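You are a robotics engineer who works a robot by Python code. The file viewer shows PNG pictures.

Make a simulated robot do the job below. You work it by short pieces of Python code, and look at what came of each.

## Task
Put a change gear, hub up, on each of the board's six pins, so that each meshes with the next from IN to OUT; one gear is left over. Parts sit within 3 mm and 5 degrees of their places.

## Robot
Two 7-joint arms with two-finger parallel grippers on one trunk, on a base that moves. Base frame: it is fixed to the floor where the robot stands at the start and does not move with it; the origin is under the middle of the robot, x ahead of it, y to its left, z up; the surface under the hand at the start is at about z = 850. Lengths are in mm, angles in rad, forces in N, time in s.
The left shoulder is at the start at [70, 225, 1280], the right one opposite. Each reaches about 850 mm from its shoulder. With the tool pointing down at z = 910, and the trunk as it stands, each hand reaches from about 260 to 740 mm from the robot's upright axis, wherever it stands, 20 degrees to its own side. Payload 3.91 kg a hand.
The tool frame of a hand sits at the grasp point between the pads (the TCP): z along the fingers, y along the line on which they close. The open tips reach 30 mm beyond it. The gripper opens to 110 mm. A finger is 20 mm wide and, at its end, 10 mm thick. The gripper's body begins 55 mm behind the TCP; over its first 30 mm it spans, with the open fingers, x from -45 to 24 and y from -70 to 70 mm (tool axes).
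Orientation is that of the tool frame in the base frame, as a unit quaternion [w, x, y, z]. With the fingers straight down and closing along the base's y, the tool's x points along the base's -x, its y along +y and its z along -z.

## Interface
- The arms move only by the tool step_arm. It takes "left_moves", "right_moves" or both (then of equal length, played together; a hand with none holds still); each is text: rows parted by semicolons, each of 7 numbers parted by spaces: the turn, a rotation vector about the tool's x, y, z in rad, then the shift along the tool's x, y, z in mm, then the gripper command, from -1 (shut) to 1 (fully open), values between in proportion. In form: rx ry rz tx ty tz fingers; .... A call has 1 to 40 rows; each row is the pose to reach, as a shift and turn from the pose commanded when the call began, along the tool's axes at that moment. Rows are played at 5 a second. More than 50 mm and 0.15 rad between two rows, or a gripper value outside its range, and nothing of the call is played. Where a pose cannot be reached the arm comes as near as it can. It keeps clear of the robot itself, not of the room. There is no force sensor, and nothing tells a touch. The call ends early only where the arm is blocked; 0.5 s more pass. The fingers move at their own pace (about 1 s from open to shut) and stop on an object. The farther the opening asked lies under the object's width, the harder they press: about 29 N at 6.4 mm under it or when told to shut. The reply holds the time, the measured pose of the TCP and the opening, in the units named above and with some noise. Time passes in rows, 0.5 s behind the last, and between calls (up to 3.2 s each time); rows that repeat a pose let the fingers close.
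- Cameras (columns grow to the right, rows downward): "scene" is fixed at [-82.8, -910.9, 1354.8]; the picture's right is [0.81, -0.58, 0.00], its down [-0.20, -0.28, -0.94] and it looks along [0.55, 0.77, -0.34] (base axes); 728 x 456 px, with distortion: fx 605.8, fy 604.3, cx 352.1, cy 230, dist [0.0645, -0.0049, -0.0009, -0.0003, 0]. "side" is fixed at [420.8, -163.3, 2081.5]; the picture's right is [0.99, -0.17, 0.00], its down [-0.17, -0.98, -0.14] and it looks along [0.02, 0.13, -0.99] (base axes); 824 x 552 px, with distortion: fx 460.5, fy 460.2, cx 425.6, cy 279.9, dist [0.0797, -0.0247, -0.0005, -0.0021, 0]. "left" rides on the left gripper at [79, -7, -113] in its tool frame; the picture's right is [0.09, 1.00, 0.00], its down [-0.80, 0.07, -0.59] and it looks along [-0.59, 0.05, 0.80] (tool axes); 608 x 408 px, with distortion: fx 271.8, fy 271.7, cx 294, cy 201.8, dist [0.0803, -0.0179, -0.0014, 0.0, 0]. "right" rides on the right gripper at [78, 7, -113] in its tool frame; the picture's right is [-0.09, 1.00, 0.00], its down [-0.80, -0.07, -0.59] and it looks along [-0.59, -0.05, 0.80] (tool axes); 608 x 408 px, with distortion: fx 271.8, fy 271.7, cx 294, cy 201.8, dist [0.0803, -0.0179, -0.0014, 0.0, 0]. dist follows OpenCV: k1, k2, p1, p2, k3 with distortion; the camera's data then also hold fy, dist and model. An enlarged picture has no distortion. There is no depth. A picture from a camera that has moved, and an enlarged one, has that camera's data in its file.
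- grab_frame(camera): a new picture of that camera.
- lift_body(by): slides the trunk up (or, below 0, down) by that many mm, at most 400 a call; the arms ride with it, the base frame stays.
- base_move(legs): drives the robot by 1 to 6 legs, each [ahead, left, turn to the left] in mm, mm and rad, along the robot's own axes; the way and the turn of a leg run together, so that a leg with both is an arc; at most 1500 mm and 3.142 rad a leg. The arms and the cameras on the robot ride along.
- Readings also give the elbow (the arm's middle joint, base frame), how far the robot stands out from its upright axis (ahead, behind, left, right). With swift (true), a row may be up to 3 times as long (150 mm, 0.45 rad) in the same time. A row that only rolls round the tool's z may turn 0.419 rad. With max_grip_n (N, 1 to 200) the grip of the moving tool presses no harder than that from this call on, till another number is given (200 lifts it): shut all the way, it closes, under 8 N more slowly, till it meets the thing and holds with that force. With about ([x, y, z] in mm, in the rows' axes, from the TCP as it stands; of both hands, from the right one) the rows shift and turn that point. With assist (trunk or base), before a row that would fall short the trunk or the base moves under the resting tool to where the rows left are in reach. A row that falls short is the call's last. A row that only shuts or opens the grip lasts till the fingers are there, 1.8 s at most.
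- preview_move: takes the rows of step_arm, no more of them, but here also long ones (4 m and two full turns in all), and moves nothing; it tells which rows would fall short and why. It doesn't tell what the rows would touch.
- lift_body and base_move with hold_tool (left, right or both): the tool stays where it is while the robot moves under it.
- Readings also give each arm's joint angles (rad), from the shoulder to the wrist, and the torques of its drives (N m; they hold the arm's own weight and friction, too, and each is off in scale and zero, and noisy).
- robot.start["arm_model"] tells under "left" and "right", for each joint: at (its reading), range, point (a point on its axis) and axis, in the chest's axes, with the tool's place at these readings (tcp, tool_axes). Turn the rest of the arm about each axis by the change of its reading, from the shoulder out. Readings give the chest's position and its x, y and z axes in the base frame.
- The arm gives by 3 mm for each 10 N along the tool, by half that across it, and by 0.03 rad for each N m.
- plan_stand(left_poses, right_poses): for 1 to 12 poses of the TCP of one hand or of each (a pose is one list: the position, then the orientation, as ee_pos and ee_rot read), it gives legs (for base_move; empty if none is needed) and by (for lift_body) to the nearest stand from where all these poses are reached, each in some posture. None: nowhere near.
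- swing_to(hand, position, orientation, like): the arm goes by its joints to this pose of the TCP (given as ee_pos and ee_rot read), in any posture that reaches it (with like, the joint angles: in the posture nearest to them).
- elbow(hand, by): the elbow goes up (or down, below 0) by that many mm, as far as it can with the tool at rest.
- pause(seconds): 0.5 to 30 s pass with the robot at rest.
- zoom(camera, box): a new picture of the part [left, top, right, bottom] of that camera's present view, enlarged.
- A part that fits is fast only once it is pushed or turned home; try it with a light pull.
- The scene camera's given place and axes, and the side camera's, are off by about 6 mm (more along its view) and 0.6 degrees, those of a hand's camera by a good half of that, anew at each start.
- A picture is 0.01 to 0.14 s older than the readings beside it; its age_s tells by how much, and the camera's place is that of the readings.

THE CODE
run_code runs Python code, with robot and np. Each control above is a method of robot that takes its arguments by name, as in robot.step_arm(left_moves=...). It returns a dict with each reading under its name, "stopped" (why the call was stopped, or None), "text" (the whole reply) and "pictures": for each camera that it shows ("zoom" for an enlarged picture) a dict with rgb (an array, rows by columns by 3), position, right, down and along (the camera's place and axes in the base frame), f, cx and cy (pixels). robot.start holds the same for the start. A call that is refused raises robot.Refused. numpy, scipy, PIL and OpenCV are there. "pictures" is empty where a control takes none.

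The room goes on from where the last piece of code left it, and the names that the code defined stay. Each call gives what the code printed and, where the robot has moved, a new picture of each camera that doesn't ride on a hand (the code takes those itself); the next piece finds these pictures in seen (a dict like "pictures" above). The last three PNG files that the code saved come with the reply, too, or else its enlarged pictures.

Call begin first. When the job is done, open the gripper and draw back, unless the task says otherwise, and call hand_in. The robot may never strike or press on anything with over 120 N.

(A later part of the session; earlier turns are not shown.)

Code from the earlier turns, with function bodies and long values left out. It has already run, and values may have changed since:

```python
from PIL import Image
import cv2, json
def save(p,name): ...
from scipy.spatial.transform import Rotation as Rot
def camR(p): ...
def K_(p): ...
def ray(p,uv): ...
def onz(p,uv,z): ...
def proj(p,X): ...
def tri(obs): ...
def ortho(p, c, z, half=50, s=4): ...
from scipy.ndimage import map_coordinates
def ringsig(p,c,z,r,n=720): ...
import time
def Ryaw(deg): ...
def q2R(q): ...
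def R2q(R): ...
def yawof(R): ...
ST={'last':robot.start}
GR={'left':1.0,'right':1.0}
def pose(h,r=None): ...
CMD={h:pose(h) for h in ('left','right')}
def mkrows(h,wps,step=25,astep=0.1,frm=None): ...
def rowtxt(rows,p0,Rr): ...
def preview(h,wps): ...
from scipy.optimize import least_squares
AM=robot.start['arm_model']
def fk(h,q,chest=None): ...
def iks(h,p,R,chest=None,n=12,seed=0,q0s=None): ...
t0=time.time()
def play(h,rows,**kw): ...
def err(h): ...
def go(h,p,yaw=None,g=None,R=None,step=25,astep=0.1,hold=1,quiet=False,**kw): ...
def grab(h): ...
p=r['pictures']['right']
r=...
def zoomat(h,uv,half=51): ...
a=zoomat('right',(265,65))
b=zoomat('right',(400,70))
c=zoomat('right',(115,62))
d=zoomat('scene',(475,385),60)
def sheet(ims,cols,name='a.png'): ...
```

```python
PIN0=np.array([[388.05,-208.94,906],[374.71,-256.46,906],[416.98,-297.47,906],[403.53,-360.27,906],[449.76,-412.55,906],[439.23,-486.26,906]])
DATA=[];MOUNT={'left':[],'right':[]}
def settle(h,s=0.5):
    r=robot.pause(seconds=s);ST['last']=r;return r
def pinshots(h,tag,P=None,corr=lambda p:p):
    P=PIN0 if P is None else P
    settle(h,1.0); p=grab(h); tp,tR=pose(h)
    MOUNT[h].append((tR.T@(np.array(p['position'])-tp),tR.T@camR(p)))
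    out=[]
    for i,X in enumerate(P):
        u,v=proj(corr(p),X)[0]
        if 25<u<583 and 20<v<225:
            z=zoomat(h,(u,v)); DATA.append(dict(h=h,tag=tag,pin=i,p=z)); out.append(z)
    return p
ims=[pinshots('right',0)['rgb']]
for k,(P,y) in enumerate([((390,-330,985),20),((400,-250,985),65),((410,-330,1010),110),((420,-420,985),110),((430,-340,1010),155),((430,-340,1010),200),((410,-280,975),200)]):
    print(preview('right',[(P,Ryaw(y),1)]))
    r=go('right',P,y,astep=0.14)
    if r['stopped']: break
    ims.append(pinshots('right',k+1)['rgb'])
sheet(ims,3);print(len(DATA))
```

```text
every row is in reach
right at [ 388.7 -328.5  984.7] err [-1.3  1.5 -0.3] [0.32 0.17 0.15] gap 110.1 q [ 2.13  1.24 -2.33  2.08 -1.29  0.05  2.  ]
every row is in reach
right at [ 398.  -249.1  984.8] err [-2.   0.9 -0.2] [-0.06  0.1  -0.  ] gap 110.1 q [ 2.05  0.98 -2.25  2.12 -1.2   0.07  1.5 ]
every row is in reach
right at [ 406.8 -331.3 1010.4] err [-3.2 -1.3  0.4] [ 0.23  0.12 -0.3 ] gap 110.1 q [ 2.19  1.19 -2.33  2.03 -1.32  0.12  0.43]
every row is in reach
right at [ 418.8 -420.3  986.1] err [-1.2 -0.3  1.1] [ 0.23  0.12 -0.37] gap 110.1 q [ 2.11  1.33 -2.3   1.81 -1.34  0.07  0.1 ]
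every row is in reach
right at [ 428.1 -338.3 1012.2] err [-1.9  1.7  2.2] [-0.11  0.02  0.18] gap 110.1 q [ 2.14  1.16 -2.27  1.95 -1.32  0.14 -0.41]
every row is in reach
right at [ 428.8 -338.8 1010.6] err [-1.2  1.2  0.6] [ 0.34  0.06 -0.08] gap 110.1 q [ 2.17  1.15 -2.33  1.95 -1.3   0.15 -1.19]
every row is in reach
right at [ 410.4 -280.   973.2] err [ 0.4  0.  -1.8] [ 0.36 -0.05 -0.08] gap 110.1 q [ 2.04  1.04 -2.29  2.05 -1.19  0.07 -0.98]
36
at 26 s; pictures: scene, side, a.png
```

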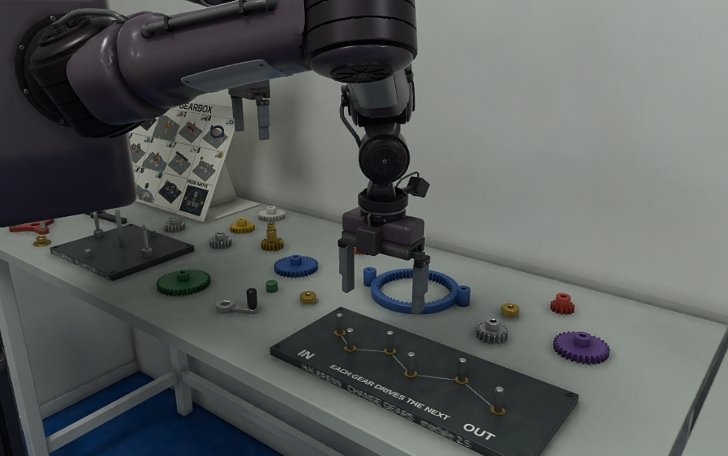

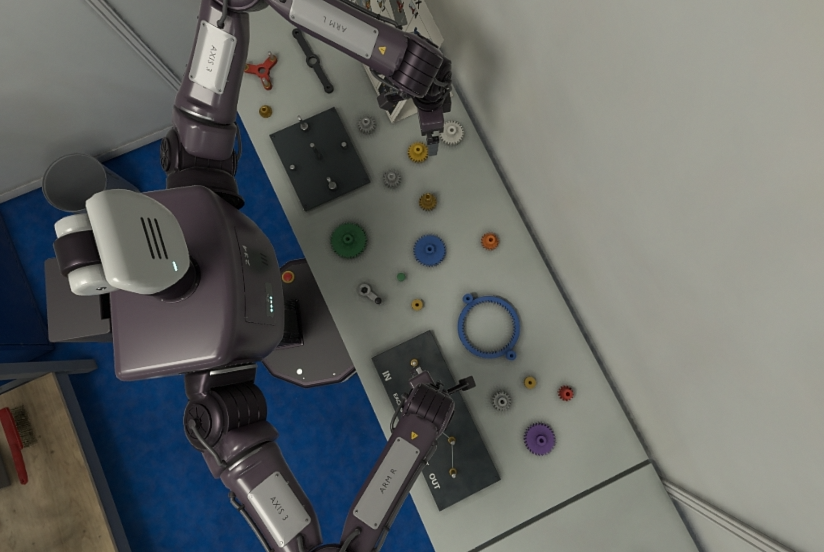

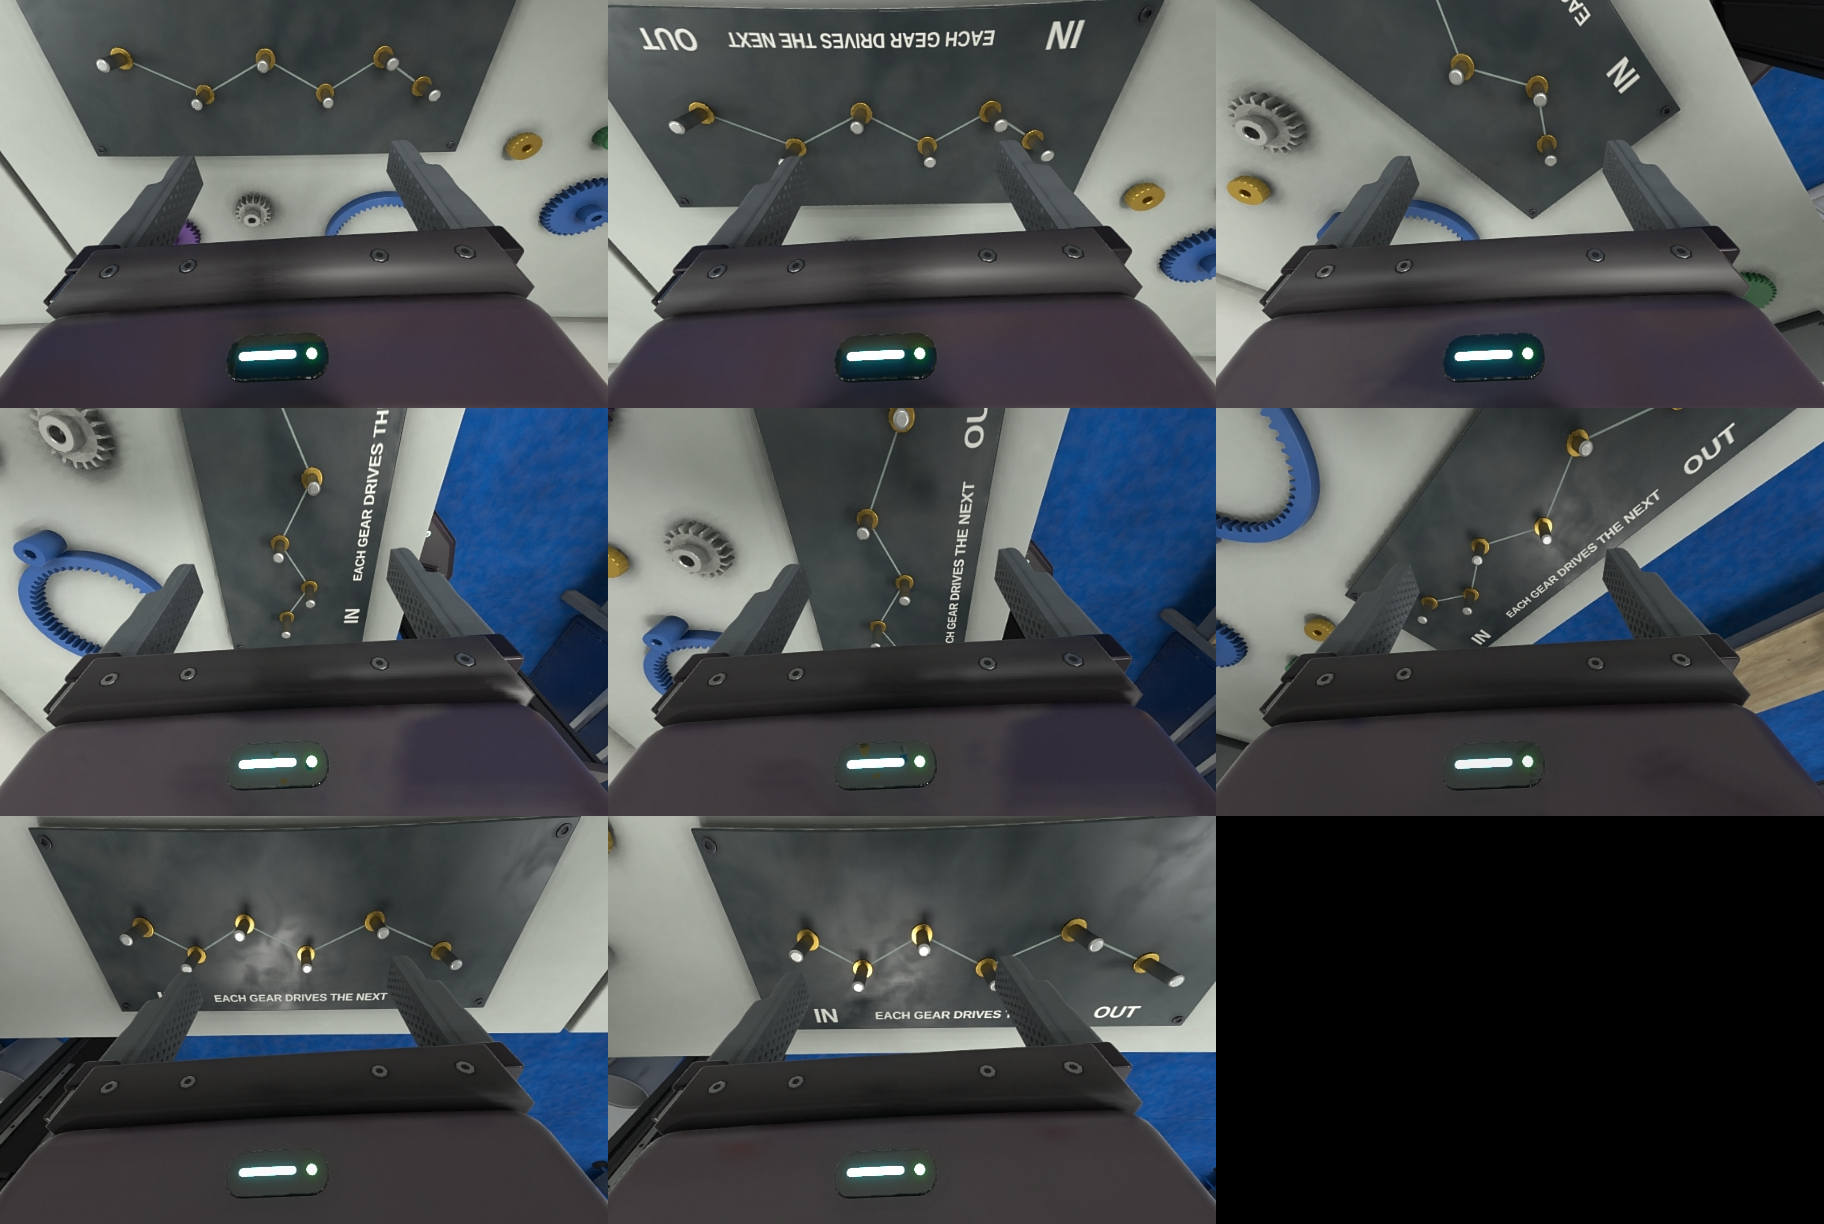

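```python
from scipy.ndimage import gaussian_filter, gaussian_filter1d
def sample(p,XYZ,img):
    sh=XYZ.shape[:-1];uv=proj(p,XYZ.reshape(-1,3))
    return map_coordinates(img,[uv[:,1],uv[:,0]],order=1,mode='nearest').reshape(sh)
def fitcircle(p,img,c,z,r,sign=-1,w=1.0,n=90,it=3,amask=None,fixr=False):
    # edge where img changes with given sign going outward
    c=np.array(c[:2],float);a=np.arange(n)*2*np.pi/n
    if amask is not None: a=a[amask(a)]
    for k in range(it):
        rr=np.linspace(r-w,r+w,61)
        X=np.stack([c[0]+np.cos(a)[:,None]*rr,c[1]+np.sin(a)[:,None]*rr,np.full((len(a),61),z)],-1)
        s=gaussian_filter1d(sample(p,X,img),2.0,axis=1,order=1)
        s=s*sign if sign else np.abs(s)
        j=s.argmax(1);re=rr[j];st=s.max(1)
        pts=np.c_[c[0]+np.cos(a)*re,c[1]+np.sin(a)*re]
        ok=(j>0)&(j<60)
        f=lambda x:(np.linalg.norm(pts[ok]-x[:2],axis=1)-(r if fixr else x[2]))
        so=least_squares(f,np.r_[c,r],loss='cauchy',f_scale=0.08);c=so.x[:2];r=r if fixr else so.x[2]
    res=f(so.x)
    return np.r_[c,z],r,float((np.abs(res)<0.12).sum()/len(a)),pts
def findpin(p,X,search=14):
    s=8;o=ortho(p,X,X[2],search+6,s).astype(float);b=np.log(np.clip(o[...,2],20,150))
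    yy,xx=np.mgrid[-50:51,-50:51];rr=np.hypot(xx,yy)/s
    k=((rr>3.6)&(rr<4.8))/((rr>3.6)&(rr<4.8)).sum()-((rr>5.2)&(rr<6.2))/((rr>5.2)&(rr<6.2)).sum()
    m=cv2.filter2D(b,-1,k)[48:-48,48:-48];i,j=np.unravel_index(m.argmax(),m.shape)
    c=(X[0]+(j+.5)/s-search,X[1]-((i+.5)/s-search))
    return fitcircle(p,np.log(np.clip(p['rgb'][...,2].astype(float),20,150)),c,X[2],5.0,w=0.6)
tiles=[]
for d in DATA:
    c,r,q,pts=findpin(d['p'],PIN0[d['pin']]);d['uv']=proj(d['p'],c)[0];d['q']=q;d['r']=r
    o=ortho(d['p'],c,c[2],10,10).copy();cv2.circle(o,(100,100),int(r*10),(255,0,0),1)
    cv2.putText(o,'%d/%d q%.2f r%.2f'%(d['tag'],d['pin'],q,r),(2,14),0,0.5,(0,255,0));tiles.append(o)
    print(d['tag'],d['pin'],c-PIN0[d['pin']],round(r,2),round(q,2))
sheet(tiles,9)
```

```text
0 0 [-7.16 -5.09  0.  ] 4.8 0.99
0 1 [-7.23 -3.62  0.  ] 4.8 0.96
0 2 [-8.26 -2.83  0.  ] 4.8 0.99
0 3 [-8.   -0.97  0.  ] 4.79 0.97
0 4 [-9.56  1.22  0.  ] 4.79 1.0
0 5 [-9.29  3.64  0.  ] 4.79 0.99
1 0 [-9.2  -5.71  0.  ] 4.76 0.96
1 1 [-9.1  -3.84  0.  ] 4.76 0.92
1 2 [-10.46  -2.72   0.  ] 4.76 1.0
1 3 [-10.    -0.41   0.  ] 4.76 0.99
1 4 [-11.82   2.32   0.  ] 4.86 0.53
1 5 [-11.43   5.17   0.  ] 4.75 0.96
2 0 [-6.12 -6.01  0.  ] 4.7 1.0
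2 1 [-5.95 -3.57  0.  ] 4.71 0.96
2 2 [-7.69 -2.04  0.  ] 4.7 0.99
3 1 [-0.59 -6.7   0.  ] 4.76 1.0
3 2 [-1.89 -5.39  0.  ] 4.77 0.99
3 3 [-1.65 -3.17  0.  ] 4.78 0.99
4 3 [-1.58 -7.79  0.  ] 4.74 0.89
4 4 [-3.61 -4.95  0.  ] 4.74 1.0
5 0 [ 2.13 -5.26  0.  ] 4.78 0.99
5 1 [ 2.17 -3.53  0.  ] 4.77 0.99
5 2 [ 0.82 -2.32  0.  ] 4.77 0.92
5 3 [ 1.45 -0.28  0.  ] 4.51 0.7
5 4 [-0.6   2.17  0.  ] 4.78 1.0
6 0 [ 0.32 -2.18  0.  ] 4.78 1.0
6 1 [ 0.37 -0.61  0.  ] 4.77 0.76
6 2 [-0.85  0.41  0.  ] 4.74 0.68
6 3 [-0.3   2.48  0.  ] 4.54 0.63
6 4 [-2.26  4.57  0.  ] 4.79 0.97
6 5 [-1.99  7.17  0.  ] 4.79 0.9
7 0 [0.12 0.38 0.  ] 4.71 0.88
7 1 [0.7  2.63 0.  ] 4.52 0.6
7 2 [-0.93  4.25  0.  ] 4.46 0.57
7 3 [-0.52  7.02  0.  ] 4.77 0.58
7 4 [-2.77 10.2   0.  ] 4.66 0.81
at 26 s; pictures: a.png
```

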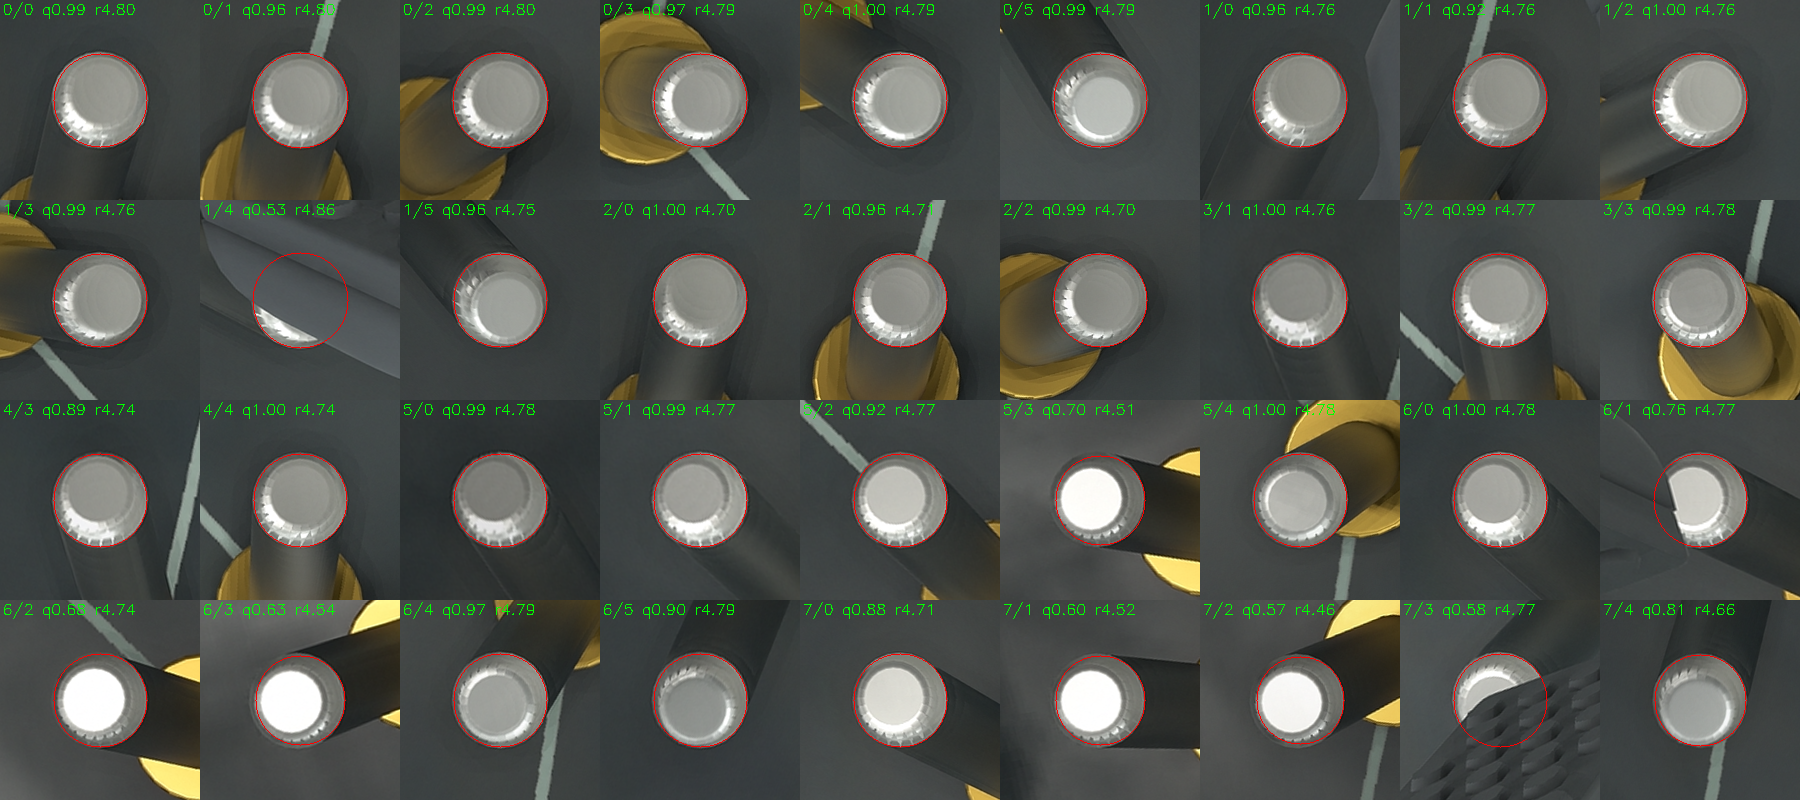

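```python
CAL={'right':np.zeros(6),'left':np.zeros(6)}
def corr(p,h,d=None):
    d=CAL[h] if d is None else d
    R=camR(p);q=dict(p);q['position']=np.array(p['position'])+R@d[:3]
    R2=R@Rot.from_rotvec(d[3:]/100).as_matrix();q['right'],q['down'],q['along']=R2.T;q['raw']=p
    return q
good=[d for d in DATA if d['q']>0.85]
def resid(x):
    P=np.c_[x[6:18].reshape(6,2),np.full(6,x[18])];out=[]
    for d in good:
        q=corr(d['p'],'right',x[:6]);out.append(onz(q,d['uv'],x[18])[0,:2]-P[d['pin'],:2])
    return np.concatenate(out)
s=least_squares(resid,np.r_[np.zeros(6),PIN0[:,:2].ravel(),900])
print(s.x,np.sqrt((s.fun**2).mean()))
print('sd',np.sqrt(np.diag(np.linalg.inv(s.jac.T@s.jac))*(s.fun**2).sum()/(len(s.fun)-19)))
for d,e in zip(good,s.fun.reshape(-1,2)): print(d['tag'],d['pin'],e)
CAL['right']=s.x[:6];PIN=np.c_[s.x[6:18].reshape(6,2),np.full(6,s.x[18])]
print(PIN,np.linalg.norm(np.diff(PIN,axis=0),axis=1))
print(np.array([m[0] for m in MOUNT['right']]))
print(np.round(np.mean([m[1] for m in MOUNT['right']],0),4).tolist())
```

```text
[   1.29   37.29  -49.35   -0.23    0.06   -0.38  382.52 -207.64  369.3  -255.5   412.27 -297.    398.81 -360.69  445.16 -412.81  434.69 -487.02
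  958.39] 0.4369935820412383
sd [ 0.81 46.25 63.18  0.36  0.31  0.28  0.41  0.39  0.36  0.35  0.28  0.35  0.3   0.54  0.35  0.65  0.57  0.93 77.73]
0 0 [ 0.38 -0.28]
0 1 [-0.15 -0.27]
0 2 [-0.12 -0.36]
0 3 [-0.14 -0.02]
0 4 [0.16 0.16]
0 5 [0.23 0.18]
1 0 [0.08 0.76]
1 1 [-0.42  0.67]
1 2 [-0.23  0.5 ]
1 3 [-0.19  0.61]
1 5 [0.5  0.42]
2 0 [ 0.12 -0.55]
2 1 [-0.34 -0.12]
2 2 [-0.59  0.07]
3 1 [ 0.69 -0.54]
3 2 [ 0.69 -0.43]
3 3 [ 0.59 -0.13]
4 3 [-0.26 -0.46]
4 4 [ 0.02 -0.2 ]
5 0 [0.7  0.41]
5 1 [0.23 0.26]
5 2 [0.25 0.23]
5 4 [0.59 0.64]
6 0 [-0.76 -0.31]
6 4 [-0.77 -0.6 ]
6 5 [-0.74 -0.6 ]
7 0 [-0.53 -0.03]
[[ 382.52 -207.64  958.39]
 [ 369.3  -255.5   958.39]
 [ 412.27 -297.    958.39]
 [ 398.81 -360.69  958.39]
 [ 445.16 -412.81  958.39]
 [ 434.69 -487.02  958.39]] [49.65 59.73 65.1  69.75 74.95]
[[  79.08    5.88 -110.73]
 [  79.02    6.9  -113.47]
 [  78.77    6.06 -111.46]
 [  79.19    5.37 -112.32]
 [  78.51    8.08 -111.74]
 [  79.16    7.85 -111.65]
 [  76.74    7.81 -112.71]
 [  76.64    6.61 -112.61]]
[[-0.0878, -0.8004, -0.5931], [0.9961, -0.0703, -0.0525], [0.0003, -0.5954, 0.8034]]
at 26 s; pictures: none, as the robot has not moved
```

```python
Rm=np.mean([m[1] for m in MOUNT['right']],0);U,S,Vt=np.linalg.svd(Rm);Rm=U@Vt
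tm=np.mean([m[0] for m in MOUNT['right']],0);print(tm)
print([np.degrees(Rot.from_matrix(Rm.T@m[1]).as_rotvec()) for m in MOUNT['right']])
cmds=[((420,-330,1040),20),((390,-330,985),20),((400,-250,985),65),((410,-330,1010),110),((420,-420,985),110),((430,-340,1010),155),((430,-340,1010),200),((410,-280,975),200)]
def variant(d,v):
    p=dict(d['p']);R=camR(p);m=MOUNT['right'][d['tag']];tR=R@m[1].T
    if v in('ee','ee+R'): p['position']=np.array(p['position'])-tR@m[0]+tR@tm
    if v=='ee+R': p['right'],p['down'],p['along']=(tR@Rm).T
    if v=='avg': p['position']=np.array(p['position'])+0.5*(-tR@m[0]+tR@tm)
    if v=='cmd': p['position']=np.array(cmds[d['tag']][0])+tR@tm
    if v=='cmd+R': tR=Ryaw(cmds[d['tag']][1]);p['position']=np.array(cmds[d['tag']][0])+tR@tm;p['right'],p['down'],p['along']=(tR@Rm).T
    return p
for v in ('cam','ee','ee+R','avg','cmd','cmd+R'):
    ps=[variant(d,v) for d in good]
    def resid(x):
        P=x[6:18].reshape(6,2)
        return np.r_[np.concatenate([onz(corr(p,'right',x[:6]),d['uv'],x[18])[0,:2]-P[d['pin']] for p,d in zip(ps,good)]),x[:3]*0.02]
    s=least_squares(resid,np.r_[np.zeros(6),PIN0[:,:2].ravel(),900]);print(v,s.x[:6],s.x[18],np.sqrt((s.fun**2).mean()),np.linalg.norm(np.diff(s.x[6:18].reshape(6,2),axis=0),axis=1))
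for t in range(8): print(t,[d['p']['position'].tolist() for d in DATA if d['tag']==t])
```

```text
[  78.39    6.82 -112.09]
[array([-0.08,  0.03, -0.06]), array([0.02, 0.07, 0.03]), array([0.07, 0.01, 0.14]), array([ 0.08,  0.04, -0.08]), array([-0.08, -0.05, -0.07]), array([-0.  , -0.07, -0.15]), array([0.04, 0.02, 0.19]), array([-0.04, -0.05,  0.01])]
cam [ 1.3   4.68 -4.81 -0.23  0.05 -0.43] 903.583396981684 0.4287338346549011 [49.59 59.62 64.93 69.65 74.81]
ee [-0.64 -5.14 11.4   0.69  0.99 -1.06] 882.9931143674596 0.4143751339697466 [50.16 59.78 65.15 69.78 75.12]
ee+R [-0.45  0.89  1.17  0.19  0.89 -0.84] 894.9426104212536 0.3961188440068128 [50.12 59.95 65.25 69.89 75.01]
avg [ 0.31 -0.21  3.23  0.22  0.52 -0.74] 893.3573498478905 0.27565078860213144 [49.88 59.7  65.04 69.71 74.97]
cmd [ 4.59 -3.09 -2.04 -2.48 -0.71 -0.95] 898.0671351984927 0.5637321020883413 [49.27 59.94 64.52 70.93 74.88]
cmd+R [ 4.47 -3.82 -2.83 -2.6  -0.69 -0.53] 897.1910253676532 0.6405945441694811 [49.4  60.26 64.99 71.23 75.71]
0 [[345.4, -349.8, 1152.6], [345.4, -349.8, 1152.6], [345.4, -349.8, 1152.6], [345.4, -349.8, 1152.6], [345.4, -349.8, 1152.6], [345.4, -349.8, 1152.6]]
1 [[312.8, -349.3, 1098.5], [312.8, -349.3, 1098.5], [312.8, -349.3, 1098.5], [312.8, -349.3, 1098.5], [312.8, -349.3, 1098.5], [312.8, -349.3, 1098.5]]
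2 [[359.3, -317.9, 1096.4], [359.3, -317.9, 1096.4], [359.3, -317.9, 1096.4]]
3 [[428.5, -408.0, 1122.7], [428.5, -408.0, 1122.7], [428.5, -408.0, 1122.7]]
4 [[437.8, -497.2, 1097.4], [437.8, -497.2, 1097.4]]
5 [[496.7, -378.6, 1123.8], [496.7, -378.6, 1123.8], [496.7, -378.6, 1123.8], [496.7, -378.6, 1123.8], [496.7, -378.6, 1123.8]]
6 [[503.4, -320.7, 1123.5], [503.4, -320.7, 1123.5], [503.4, -320.7, 1123.5], [503.4, -320.7, 1123.5], [503.4, -320.7, 1123.5], [503.4, -320.7, 1123.5]]
7 [[484.5, -260.7, 1085.9], [484.5, -260.7, 1085.9], [484.5, -260.7, 1085.9], [484.5, -260.7, 1085.9], [484.5, -260.7, 1085.9]]
at 26 s; pictures: none, as the robot has not moved
```

```python
def Rtilt(yaw,rx=0,ry=0): return Ryaw(yaw)@Rot.from_euler('xy',[rx,ry],degrees=True).as_matrix()
PINe=np.array([[382.5,-207.6,894],[369.3,-255.5,894],[412.3,-297,894],[398.8,-360.7,894],[445.2,-412.8,894],[434.7,-487,894]])
views=[((410,-330,1010),Rtilt(110)),((400,-330,1000),Rtilt(20)),((410,-330,990),Rtilt(20,0,22)),((370,-340,990),Rtilt(20,0,-20)),((380,-300,1000),Rtilt(20,22,0)),((400,-390,1000),Rtilt(20,-22,0)),((390,-260,965),Rtilt(20)),((410,-430,965),Rtilt(20)),((400,-340,1000),Rtilt(-20))]
ims=[]
for k,(P,R) in enumerate(views):
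    t=preview('right',[(P,R,1)])
    if 'every row' not in t: print(k,t);continue
    r=go('right',P,R=R,astep=0.14)
    if r['stopped']: break
    ims.append(pinshots('right',len(MOUNT['right']),PINe)['rgb'])
sheet(ims,3);print(len(DATA))
```

```text
right at [ 409.9 -329.2 1011. ] err [-0.1  0.8  1. ] [ 0.07  0.09 -0.05] gap 110.1 q [ 2.04  1.22 -2.14  2.02 -1.39  0.09  0.41]
right at [ 398.1 -330.5  999.6] err [-1.9 -0.5 -0.4] [-0.04  0.23 -0.19] gap 110.1 q [ 2.    1.25 -2.1   2.05 -1.4   0.06  1.99]
right at [ 408.9 -330.   989.2] err [-1.1  0.  -0.8] [-0.02  0.12 -0.06] gap 110.1 q [ 2.    0.81 -2.33  1.72 -1.47  0.39  1.96]
right at [ 368.3 -341.3  989.9] err [-1.7 -1.3 -0.1] [-0.02  0.46  0.25] gap 110.1 q [ 2.06  1.76 -2.19  2.3  -1.19 -0.22  1.72]
right at [ 378.2 -299.3 1001.2] err [-1.8  0.7  1.2] [ 0.03 -0.22 -0.02] gap 110.1 q [ 2.05  0.91 -2.25  2.26 -1.47 -0.2   2.51]
right at [ 398.2 -391.6  999.1] err [-1.8 -1.6 -0.9] [ 0.11  0.06 -0.28] gap 110.1 q [ 2.05  1.36 -2.23  1.7  -1.38  0.46  1.54]
right at [ 387.4 -259.4  964.8] err [-2.6  0.6 -0.2] [ 0.36 -0.05 -0.19] gap 110.1 q [ 1.93  1.05 -2.2   2.13 -1.21 -0.01  2.24]
right at [ 408.8 -427.8  965.1] err [-1.2  2.2  0.1] [-0.04  0.23 -0.08] gap 110.1 q [ 1.98  1.38 -2.2   1.81 -1.33  0.02  1.63]
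right at [ 399.  -338.8  998.9] err [-1.   1.2 -1.1] [0.25 0.07 0.08] gap 110.1 q [ 2.08  1.27 -2.2   2.05 -1.38  0.07  2.66]
84
at 53 s; pictures: scene, side, a.png
```

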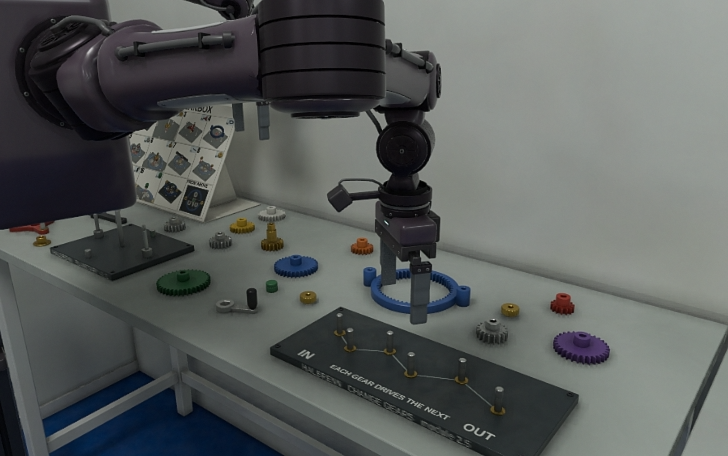

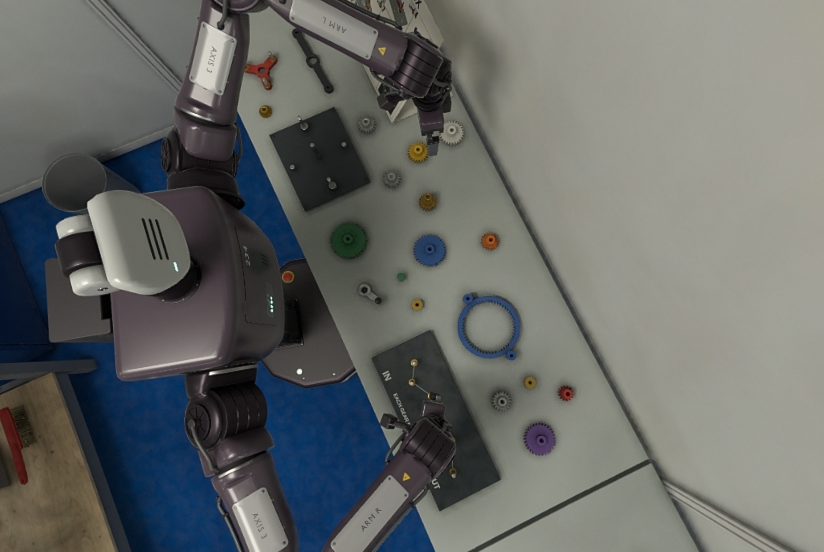

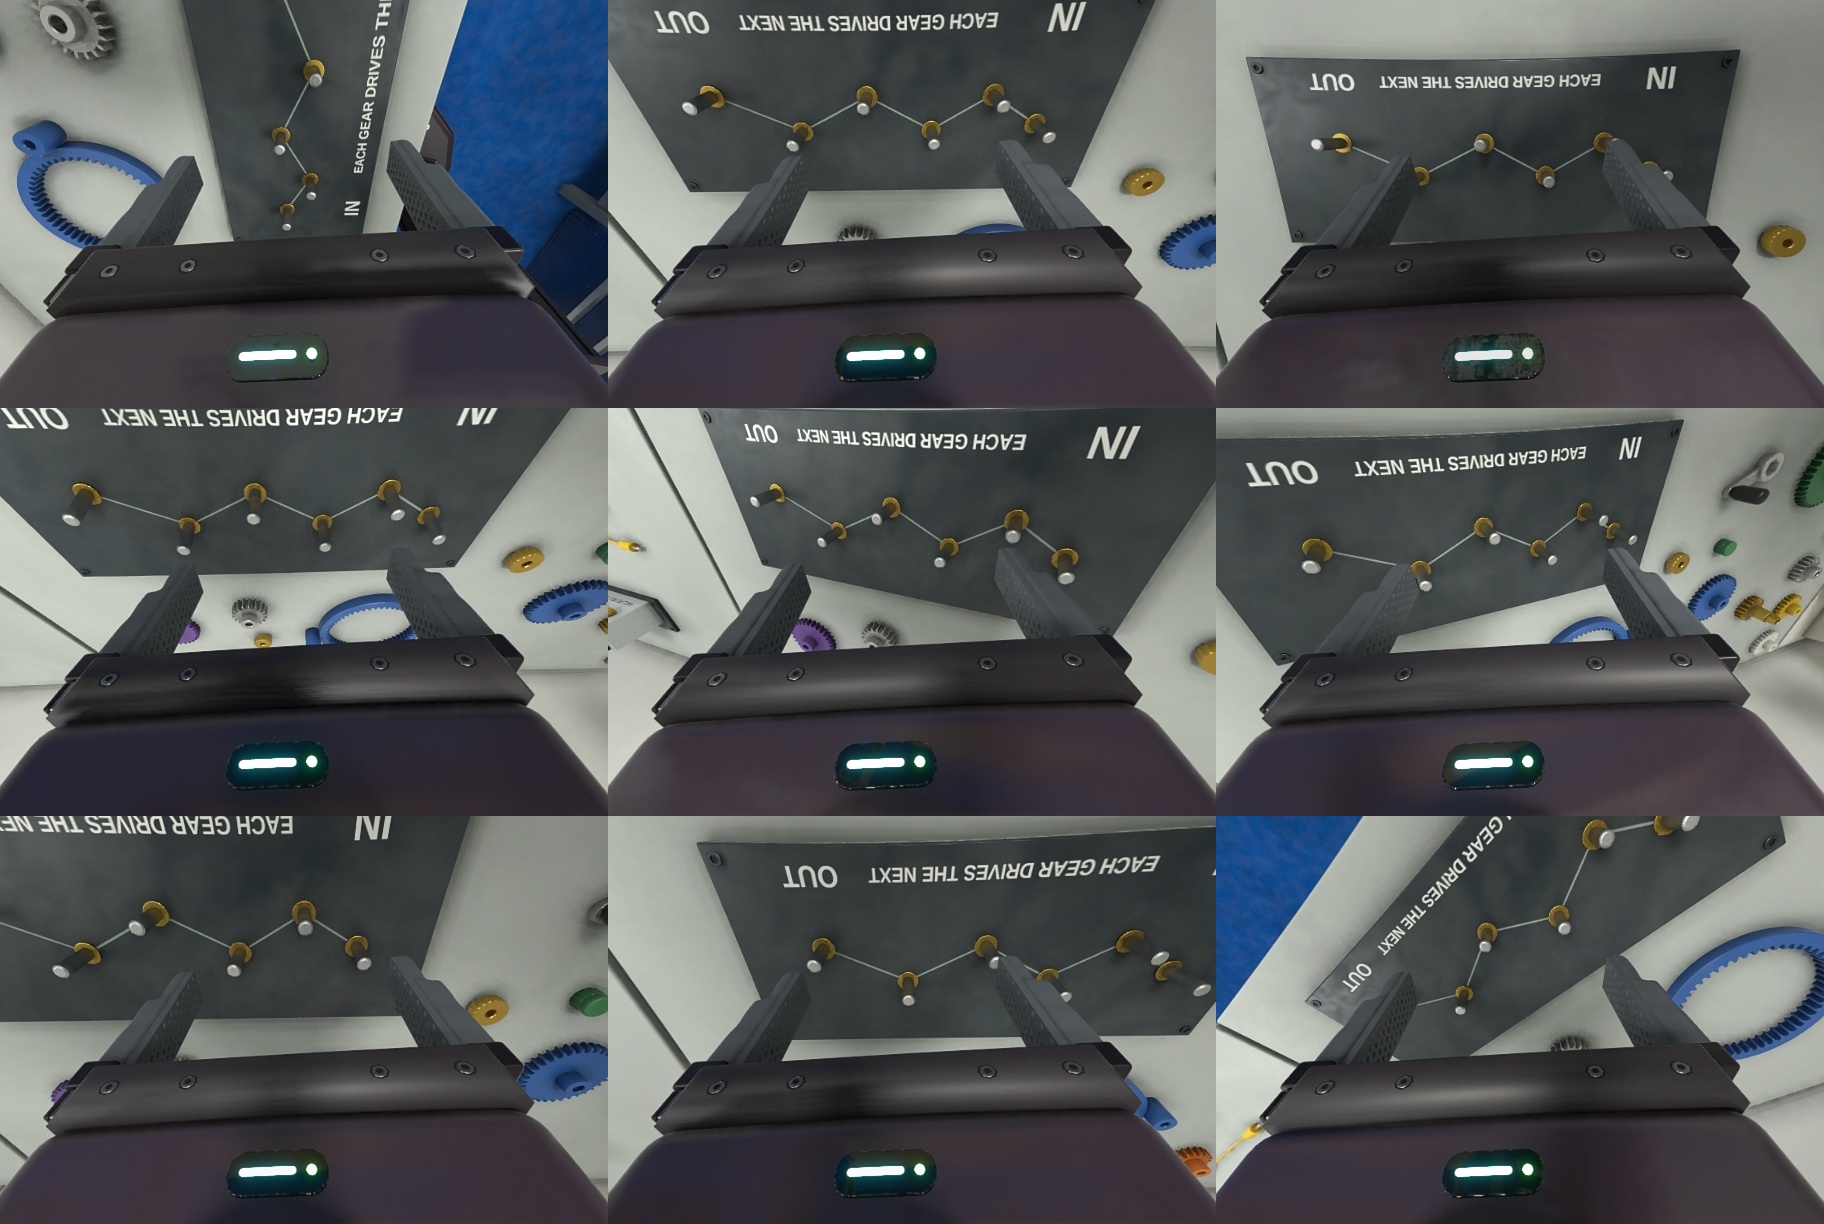

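```python
Rm=np.mean([m[1] for m in MOUNT['right']],0);U,S,Vt=np.linalg.svd(Rm);Rm=U@Vt
tm=np.mean([m[0] for m in MOUNT['right']],0);print(tm,np.std([m[0] for m in MOUNT['right']],0))
def fused(d):
    p=dict(d['p']);R=camR(p);m=MOUNT['right'][d['tag']];tR=R@m[1].T
    p['position']=np.array(p['position'])+0.5*(-tR@m[0]+tR@tm)
    R2=R@Rot.from_rotvec(0.5*Rot.from_matrix(R.T@tR@Rm).as_rotvec()).as_matrix()
    p['right'],p['down'],p['along']=R2.T
    return p
CAL['right']=np.array([0.31,-0.21,3.23,0.22,0.52,-0.74])
OBS=[];tiles=[]
for d in DATA:
    d['f']=fused(d);q=corr(d['f'],'right')
    try: c,r,ql,pts=findpin(q,PINe[d['pin']],search=5)
    except Exception as e: continue
    if ql>0.85 and abs(r-5)<0.15: OBS.append((d['tag'],d['pin'],0,d['f'],proj(q,c)[0],r))
    im=q['rgb'].astype(float);y=(im[...,0]-im[...,2])/(im[...,0]+im[...,2]+10)
    try: c2,r2,q2,pts=fitcircle(q,y,c,863.5,9,w=1.5,it=4)
    except Exception as e: continue
    if len(tiles)<36:
        o=ortho(q,c2,c2[2],12.5,8).copy();cv2.circle(o,(100,100),int(r2*8),(255,0,0),1);cv2.putText(o,'q%.2f r%.2f'%(q2,r2),(2,14),0,0.5,(0,255,0));tiles.append(o)
sheet(tiles,9)
NV=len(MOUNT['right'])
def resid(x):
    P=x[6:18].reshape(6,2);V=x[19:].reshape(NV,6);out=[]
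    for t,i,k,p,uv,r in OBS:
        q=corr(corr(p,'right',V[t]),'right',x[:6]);out.append((onz(q,uv,x[18])[0,:2]-P[i])/0.04)
    return np.r_[np.concatenate(out),x[:3]/4,(V[:,:3]/0.45).ravel(),(V[:,3:]/0.07).ravel()]
t0=time.time()
s=least_squares(resid,np.r_[CAL['right'],PINe[:,:2].ravel(),894,np.zeros(6*NV)],loss='soft_l1',f_scale=2,max_nfev=12)
print(time.time()-t0,len(OBS),s.x[:19],'rms',np.sqrt((s.fun[:2*len(OBS)]**2).mean())*0.04)
print('sd',np.sqrt(np.diag(np.linalg.inv(s.jac.T@s.jac)))[:19])
print(s.x[19:].reshape(NV,6))
CAL['right']=s.x[:6];PIN=np.c_[s.x[6:18].reshape(6,2),np.full(6,s.x[18])];VW=s.x[19:].reshape(NV,6)
print(PIN,np.linalg.norm(np.diff(PIN,axis=0),axis=1))
```

```text
[  78.35    6.67 -112.26] [0.9  1.05 0.85]
19.888299465179443 66 [   0.5    -0.24    2.75    0.13    0.4    -0.33  382.75 -207.63  369.08 -255.54  412.07 -297.12  398.67 -360.56  445.3  -412.39  435.03 -486.61
  893.81] rms 0.11791641250911586
sd [0.26 0.54 0.86 0.11 0.12 0.14 0.26 0.35 0.22 0.25 0.16 0.17 0.16 0.17 0.22 0.26 0.31 0.44 0.79]
[[-0.11 -0.07  0.14  0.02 -0.19 -0.1 ]
 [-0.1  -0.02 -0.08  0.05 -0.23  0.04]
 [-0.09 -0.01 -0.05  0.03 -0.12 -0.05]
 [ 0.01 -0.01 -0.04  0.    0.03  0.  ]
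 [ 0.07 -0.    0.01 -0.02  0.11  0.06]
 [ 0.11 -0.02 -0.06  0.01  0.21 -0.01]
 [ 0.05 -0.04  0.04  0.07  0.06  0.13]
 [ 0.08  0.03  0.04 -0.06  0.15  0.01]
 [ 0.11 -0.13 -0.05  0.28  0.22  0.05]
 [ 0.03  0.18 -0.04 -0.33 -0.03  0.08]
 [ 0.03  0.21 -0.02 -0.42 -0.01 -0.03]
 [ 0.01  0.01 -0.11 -0.   -0.09  0.05]
 [ 0.11 -0.04  0.02  0.06  0.23  0.01]
 [-0.1   0.05 -0.05 -0.15 -0.23  0.12]
 [ 0.03 -0.02 -0.14  0.06 -0.08 -0.02]
 [-0.08 -0.18 -0.06  0.34 -0.11 -0.08]
 [ 0.03  0.03 -0.02 -0.06 -0.    0.05]]
[[ 382.75 -207.63  893.81]
 [ 369.08 -255.54  893.81]
 [ 412.07 -297.12  893.81]
 [ 398.67 -360.56  893.81]
 [ 445.3  -412.39  893.81]
 [ 435.03 -486.61  893.81]] [49.83 59.81 64.84 69.72 74.93]
at 53 s; pictures: a.png
```

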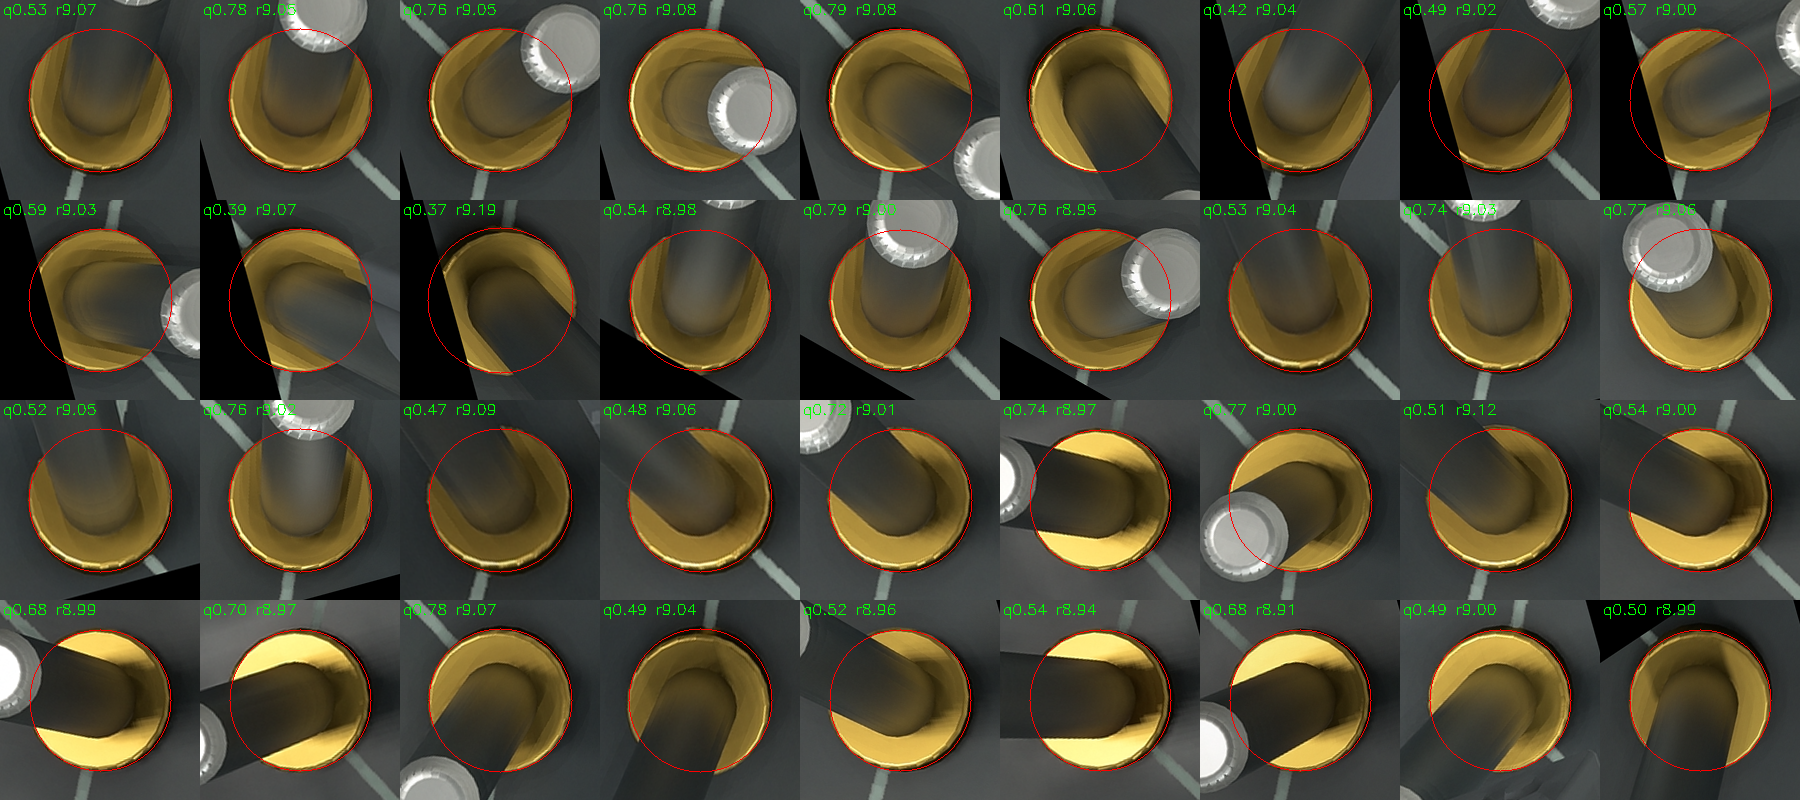

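```python
T_=np.array([o[0] for o in OBS]);I_=np.array([o[1] for o in OBS])
Rc=np.array([camR(o[3]) for o in OBS]);Pc=np.array([o[3]['position'] for o in OBS])
Dc=np.array([camR(o[3]).T@ray(o[3],o[4])[0] for o in OBS])
def resid(x,sp=0.45,sr=0.07,sm=0.04):
    P=x[6:18].reshape(6,2);V=x[19:].reshape(NV,6)
    R1=Rc@Rot.from_rotvec(V[T_,3:]/100).as_matrix();p1=Pc+np.einsum('nij,nj->ni',Rc,V[T_,:3])
    R2=R1@Rot.from_rotvec(x[3:6]/100).as_matrix();p2=p1+R1@x[:3]
    v=np.einsum('nij,nj->ni',R2,Dc);X=p2+v*((x[18]-p2[:,2])/v[:,2])[:,None]
    return np.r_[((X[:,:2]-P[I_])/sm).ravel(),x[:3]/4,(V[:,:3]/sp).ravel(),(V[:,3:]/sr).ravel()]
for sr in (0.07,0.2):
    s=least_squares(resid,np.r_[CAL['right'],PINe[:,:2].ravel(),894,np.zeros(6*NV)],kwargs=dict(sr=sr),method='lm')
    print(s.x[:19],'rms',np.sqrt((s.fun[:2*len(OBS)]**2).mean())*0.04,s.cost)
    print(np.linalg.norm(np.diff(s.x[6:18].reshape(6,2),axis=0),axis=1))
print(s.x[19:].reshape(NV,6))
for o,e in zip(OBS,s.fun[:2*len(OBS)].reshape(-1,2)*0.04):
    if o[0] in(0,1,9,10,11,15): print(o[0],o[1],e,round(o[5],2),o[3]['f'],o[3]['cx'],o[3]['cy'],o[3]['rgb'].shape)
```

```text
[   0.94   -0.57    0.36   -0.53    0.39   -0.6   382.15 -206.84  368.52 -254.99  411.87 -296.56  398.55 -360.24  445.62 -412.16  435.43 -486.56
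  895.39] rms 0.010342102343273832 27.01382865751851
[50.04 60.05 65.05 70.08 75.1 ]
[   0.93   -0.76    0.28   -0.58    0.4    -0.63  382.09 -206.76  368.46 -254.95  411.85 -296.54  398.54 -360.28  445.68 -412.23  435.48 -486.7
  895.2 ] rms 0.007201655197661252 15.146848623125184
[50.09 60.1  65.11 70.15 75.17]
[[-0.34 -0.3   0.24  0.03  0.03 -0.12]
 [-0.55 -0.16 -0.08  0.03  0.03  0.07]
 [-0.07  0.37 -0.85 -0.11  0.04  0.  ]
 [-0.14  0.03  0.22 -0.06  0.04 -0.09]
 [-0.09  0.06  0.24  0.04  0.01 -0.14]
 [ 0.08 -0.15  0.32  0.03  0.07 -0.04]
 [-0.12 -0.25  0.24  0.06 -0.04  0.07]
 [-0.17  0.24 -0.01 -0.1  -0.07 -0.05]
 [ 0.19 -0.31 -0.47  0.08  0.11  0.11]
 [ 0.2   0.54  0.04 -0.15  0.01  0.06]
 [ 0.05  0.24  0.14 -0.11 -0.   -0.03]
 [ 0.21  0.21  0.1  -0.04 -0.04  0.07]
 [ 0.25 -0.1   0.41  0.09  0.01  0.14]
 [ 0.29  0.16 -0.18  0.   -0.01 -0.07]
 [ 0.54 -0.14 -0.12  0.04 -0.07 -0.03]
 [-0.45 -0.33 -0.17  0.15 -0.09 -0.06]
 [ 0.12 -0.11 -0.05  0.02 -0.02  0.1 ]]
0 0 [-0.  0.] 4.99 1637.0 -518.1 767.6 (410, 608, 3)
0 1 [0. 0.] 4.99 1668.8 -280.7 960.9 (410, 608, 3)
0 2 [-0.   -0.01] 4.99 1636.4 102.1 731.4 (410, 608, 3)
0 3 [0.02 0.02] 4.98 1644.1 493.9 939.7 (410, 608, 3)
0 4 [-0.01  0.  ] 4.98 1658.1 894.1 723.3 (410, 608, 3)
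0 5 [-0.   -0.01] 4.97 1650.4 1425.7 930.2 (410, 608, 3)
1 0 [-0.   -0.01] 4.97 1633.3 -543.6 407.2 (410, 608, 3)
1 1 [0.   0.01] 4.96 1625.8 -270.6 577.2 (410, 608, 3)
1 2 [-0.    0.01] 4.96 1628.8 143.4 370.4 (410, 608, 3)
1 3 [0.   0.01] 4.96 1629.5 582.4 568.1 (410, 608, 3)
1 5 [-0. -0.] 4.96 1654.2 1634.8 561.0 (410, 608, 3)
9 0 [0. 0.] 4.96 1654.2 -564.0 583.5 (410, 608, 3)
9 1 [-0.   -0.01] 4.96 1635.2 -295.1 753.4 (410, 608, 3)
9 2 [-0.  0.] 4.96 1631.3 107.8 536.3 (410, 608, 3)
9 3 [-0.02  0.  ] 4.96 1637.7 523.7 743.2 (410, 608, 3)
9 4 [ 0.01 -0.01] 4.96 1625.8 930.5 524.6 (410, 608, 3)
9 5 [0.   0.01] 4.96 1669.8 1522.1 738.1 (410, 608, 3)
10 2 [0. 0.] 4.96 1616.5 68.3 318.9 (410, 608, 3)
10 3 [-0.   -0.01] 4.97 1630.0 476.1 533.2 (410, 608, 3)
10 5 [-0.  0.] 4.96 1642.7 1407.4 527.7 (410, 608, 3)
11 0 [0. 0.] 4.98 1631.4 -540.3 616.0 (410, 608, 3)
11 1 [-0.01  0.  ] 4.95 1635.2 -306.3 759.1 (410, 608, 3)
11 2 [ 0.01 -0.01] 4.95 1631.3 114.0 571.8 (410, 608, 3)
11 3 [-0.01  0.  ] 4.96 1639.0 535.9 737.9 (410, 608, 3)
11 4 [ 0. -0.] 4.97 1625.8 935.9 547.6 (410, 608, 3)
11 5 [0.01 0.01] 4.98 1650.4 1568.7 716.1 (410, 608, 3)
15 1 [ 0. -0.] 4.99 1689.8 -1204.9 568.6 (410, 608, 3)
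15 4 [-0.    0.01] 4.96 1626.2 256.5 322.6 (410, 608, 3)
15 5 [ 0. -0.] 4.96 1623.9 808.9 519.3 (410, 608, 3)
at 53 s; pictures: none, as the robot has not moved
```

```python
s=least_squares(resid,np.r_[CAL['right'],PINe[:,:2].ravel(),894,np.zeros(6*NV)],method='lm')
CAL['right']=s.x[:6];PIN=np.c_[s.x[6:18].reshape(6,2),np.full(6,s.x[18])];VW=s.x[19:].reshape(NV,6)
MT={'right':(tm.copy(),Rm.copy())}
Sy=np.diag([1,-1,1.]);MT['left']=(Sy@tm,Sy@Rm@np.diag([-1,1,1.]));print(MT)
def truemount(h):
    t,R=MT[h];return t+R@CAL[h][:3],R@Rot.from_rotvec(CAL[h][3:]/100).as_matrix()
def setpose(p,tp,tR,h):
    t,R=truemount(h);q=dict(p);q['position']=tp+tR@t;q['right'],q['down'],q['along']=(tR@R).T;q['tp']=tp;q['tR']=tR;q['h']=h;return q
def look(h,s=1.0):
    settle(h,s);p=grab(h);tp,tR=pose(h);t,R=MT[h]
    tR2=camR(p)@R.T;tR=tR@Rot.from_rotvec(0.5*Rot.from_matrix(tR.T@tR2).as_rotvec()).as_matrix()
    tp=0.5*(tp+np.array(p['position'])-tR2@t)
    return setpose(p,tp,tR,h)
def zoomX(v,X,half=51):
    z=zoomat(v['h'],proj(v,X)[0],half);return setpose(z,v['tp'],v['tR'],v['h'])
P=(440,-60,1040)
print(preview('right',[(P,Ryaw(20),1),((460,76,990),Ryaw(20),1)]))
go('right',P,20,astep=0.14);go('right',(468,76,985),20)
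v1=look('right');b1=zoomX(v1,(468,76,868),90);b1h=zoomX(v1,(468,76,875))
go('right',(500,76,950),100,astep=0.14)
v2=look('right');b2=zoomX(v2,(468,76,868),110);b2h=zoomX(v2,(468,76,875))
sheet([x['rgb'] for x in(v1,b1,b1h,v2,b2,b2h)],3)
```

```text
{'right': (array([  78.35,    6.67, -112.26]), array([[-0.09, -0.8 , -0.59],
       [ 1.  , -0.07, -0.05],
       [ 0.  , -0.6 ,  0.8 ]])), 'left': (array([  78.35,   -6.67, -112.26]), array([[ 0.09, -0.8 , -0.59],
       [ 1.  ,  0.07,  0.05],
       [-0.  , -0.6 ,  0.8 ]]))}
every row is in reach
right at [ 438.6  -58.9 1040.9] err [-1.4  1.1  0.9] [ 0.13 -0.09 -0.19] gap 110.1 q [ 1.97  0.4  -1.94  1.86 -1.26  0.29  2.67]
right at [468.4  76.3 985.2] err [0.4 0.3 0.2] [ 0.13 -0.09 -0.19] gap 110.1 q [ 1.79 -0.08 -1.96  1.36 -1.22  0.29  2.68]
right at [498.7  76.8 951.7] err [-1.3  0.8  1.7] [ 0.31  0.19 -0.02] gap 110.1 q [ 1.81 -0.17 -2.16  1.23 -1.03  0.42  1.28]
at 63 s; pictures: scene, side, a.png
```

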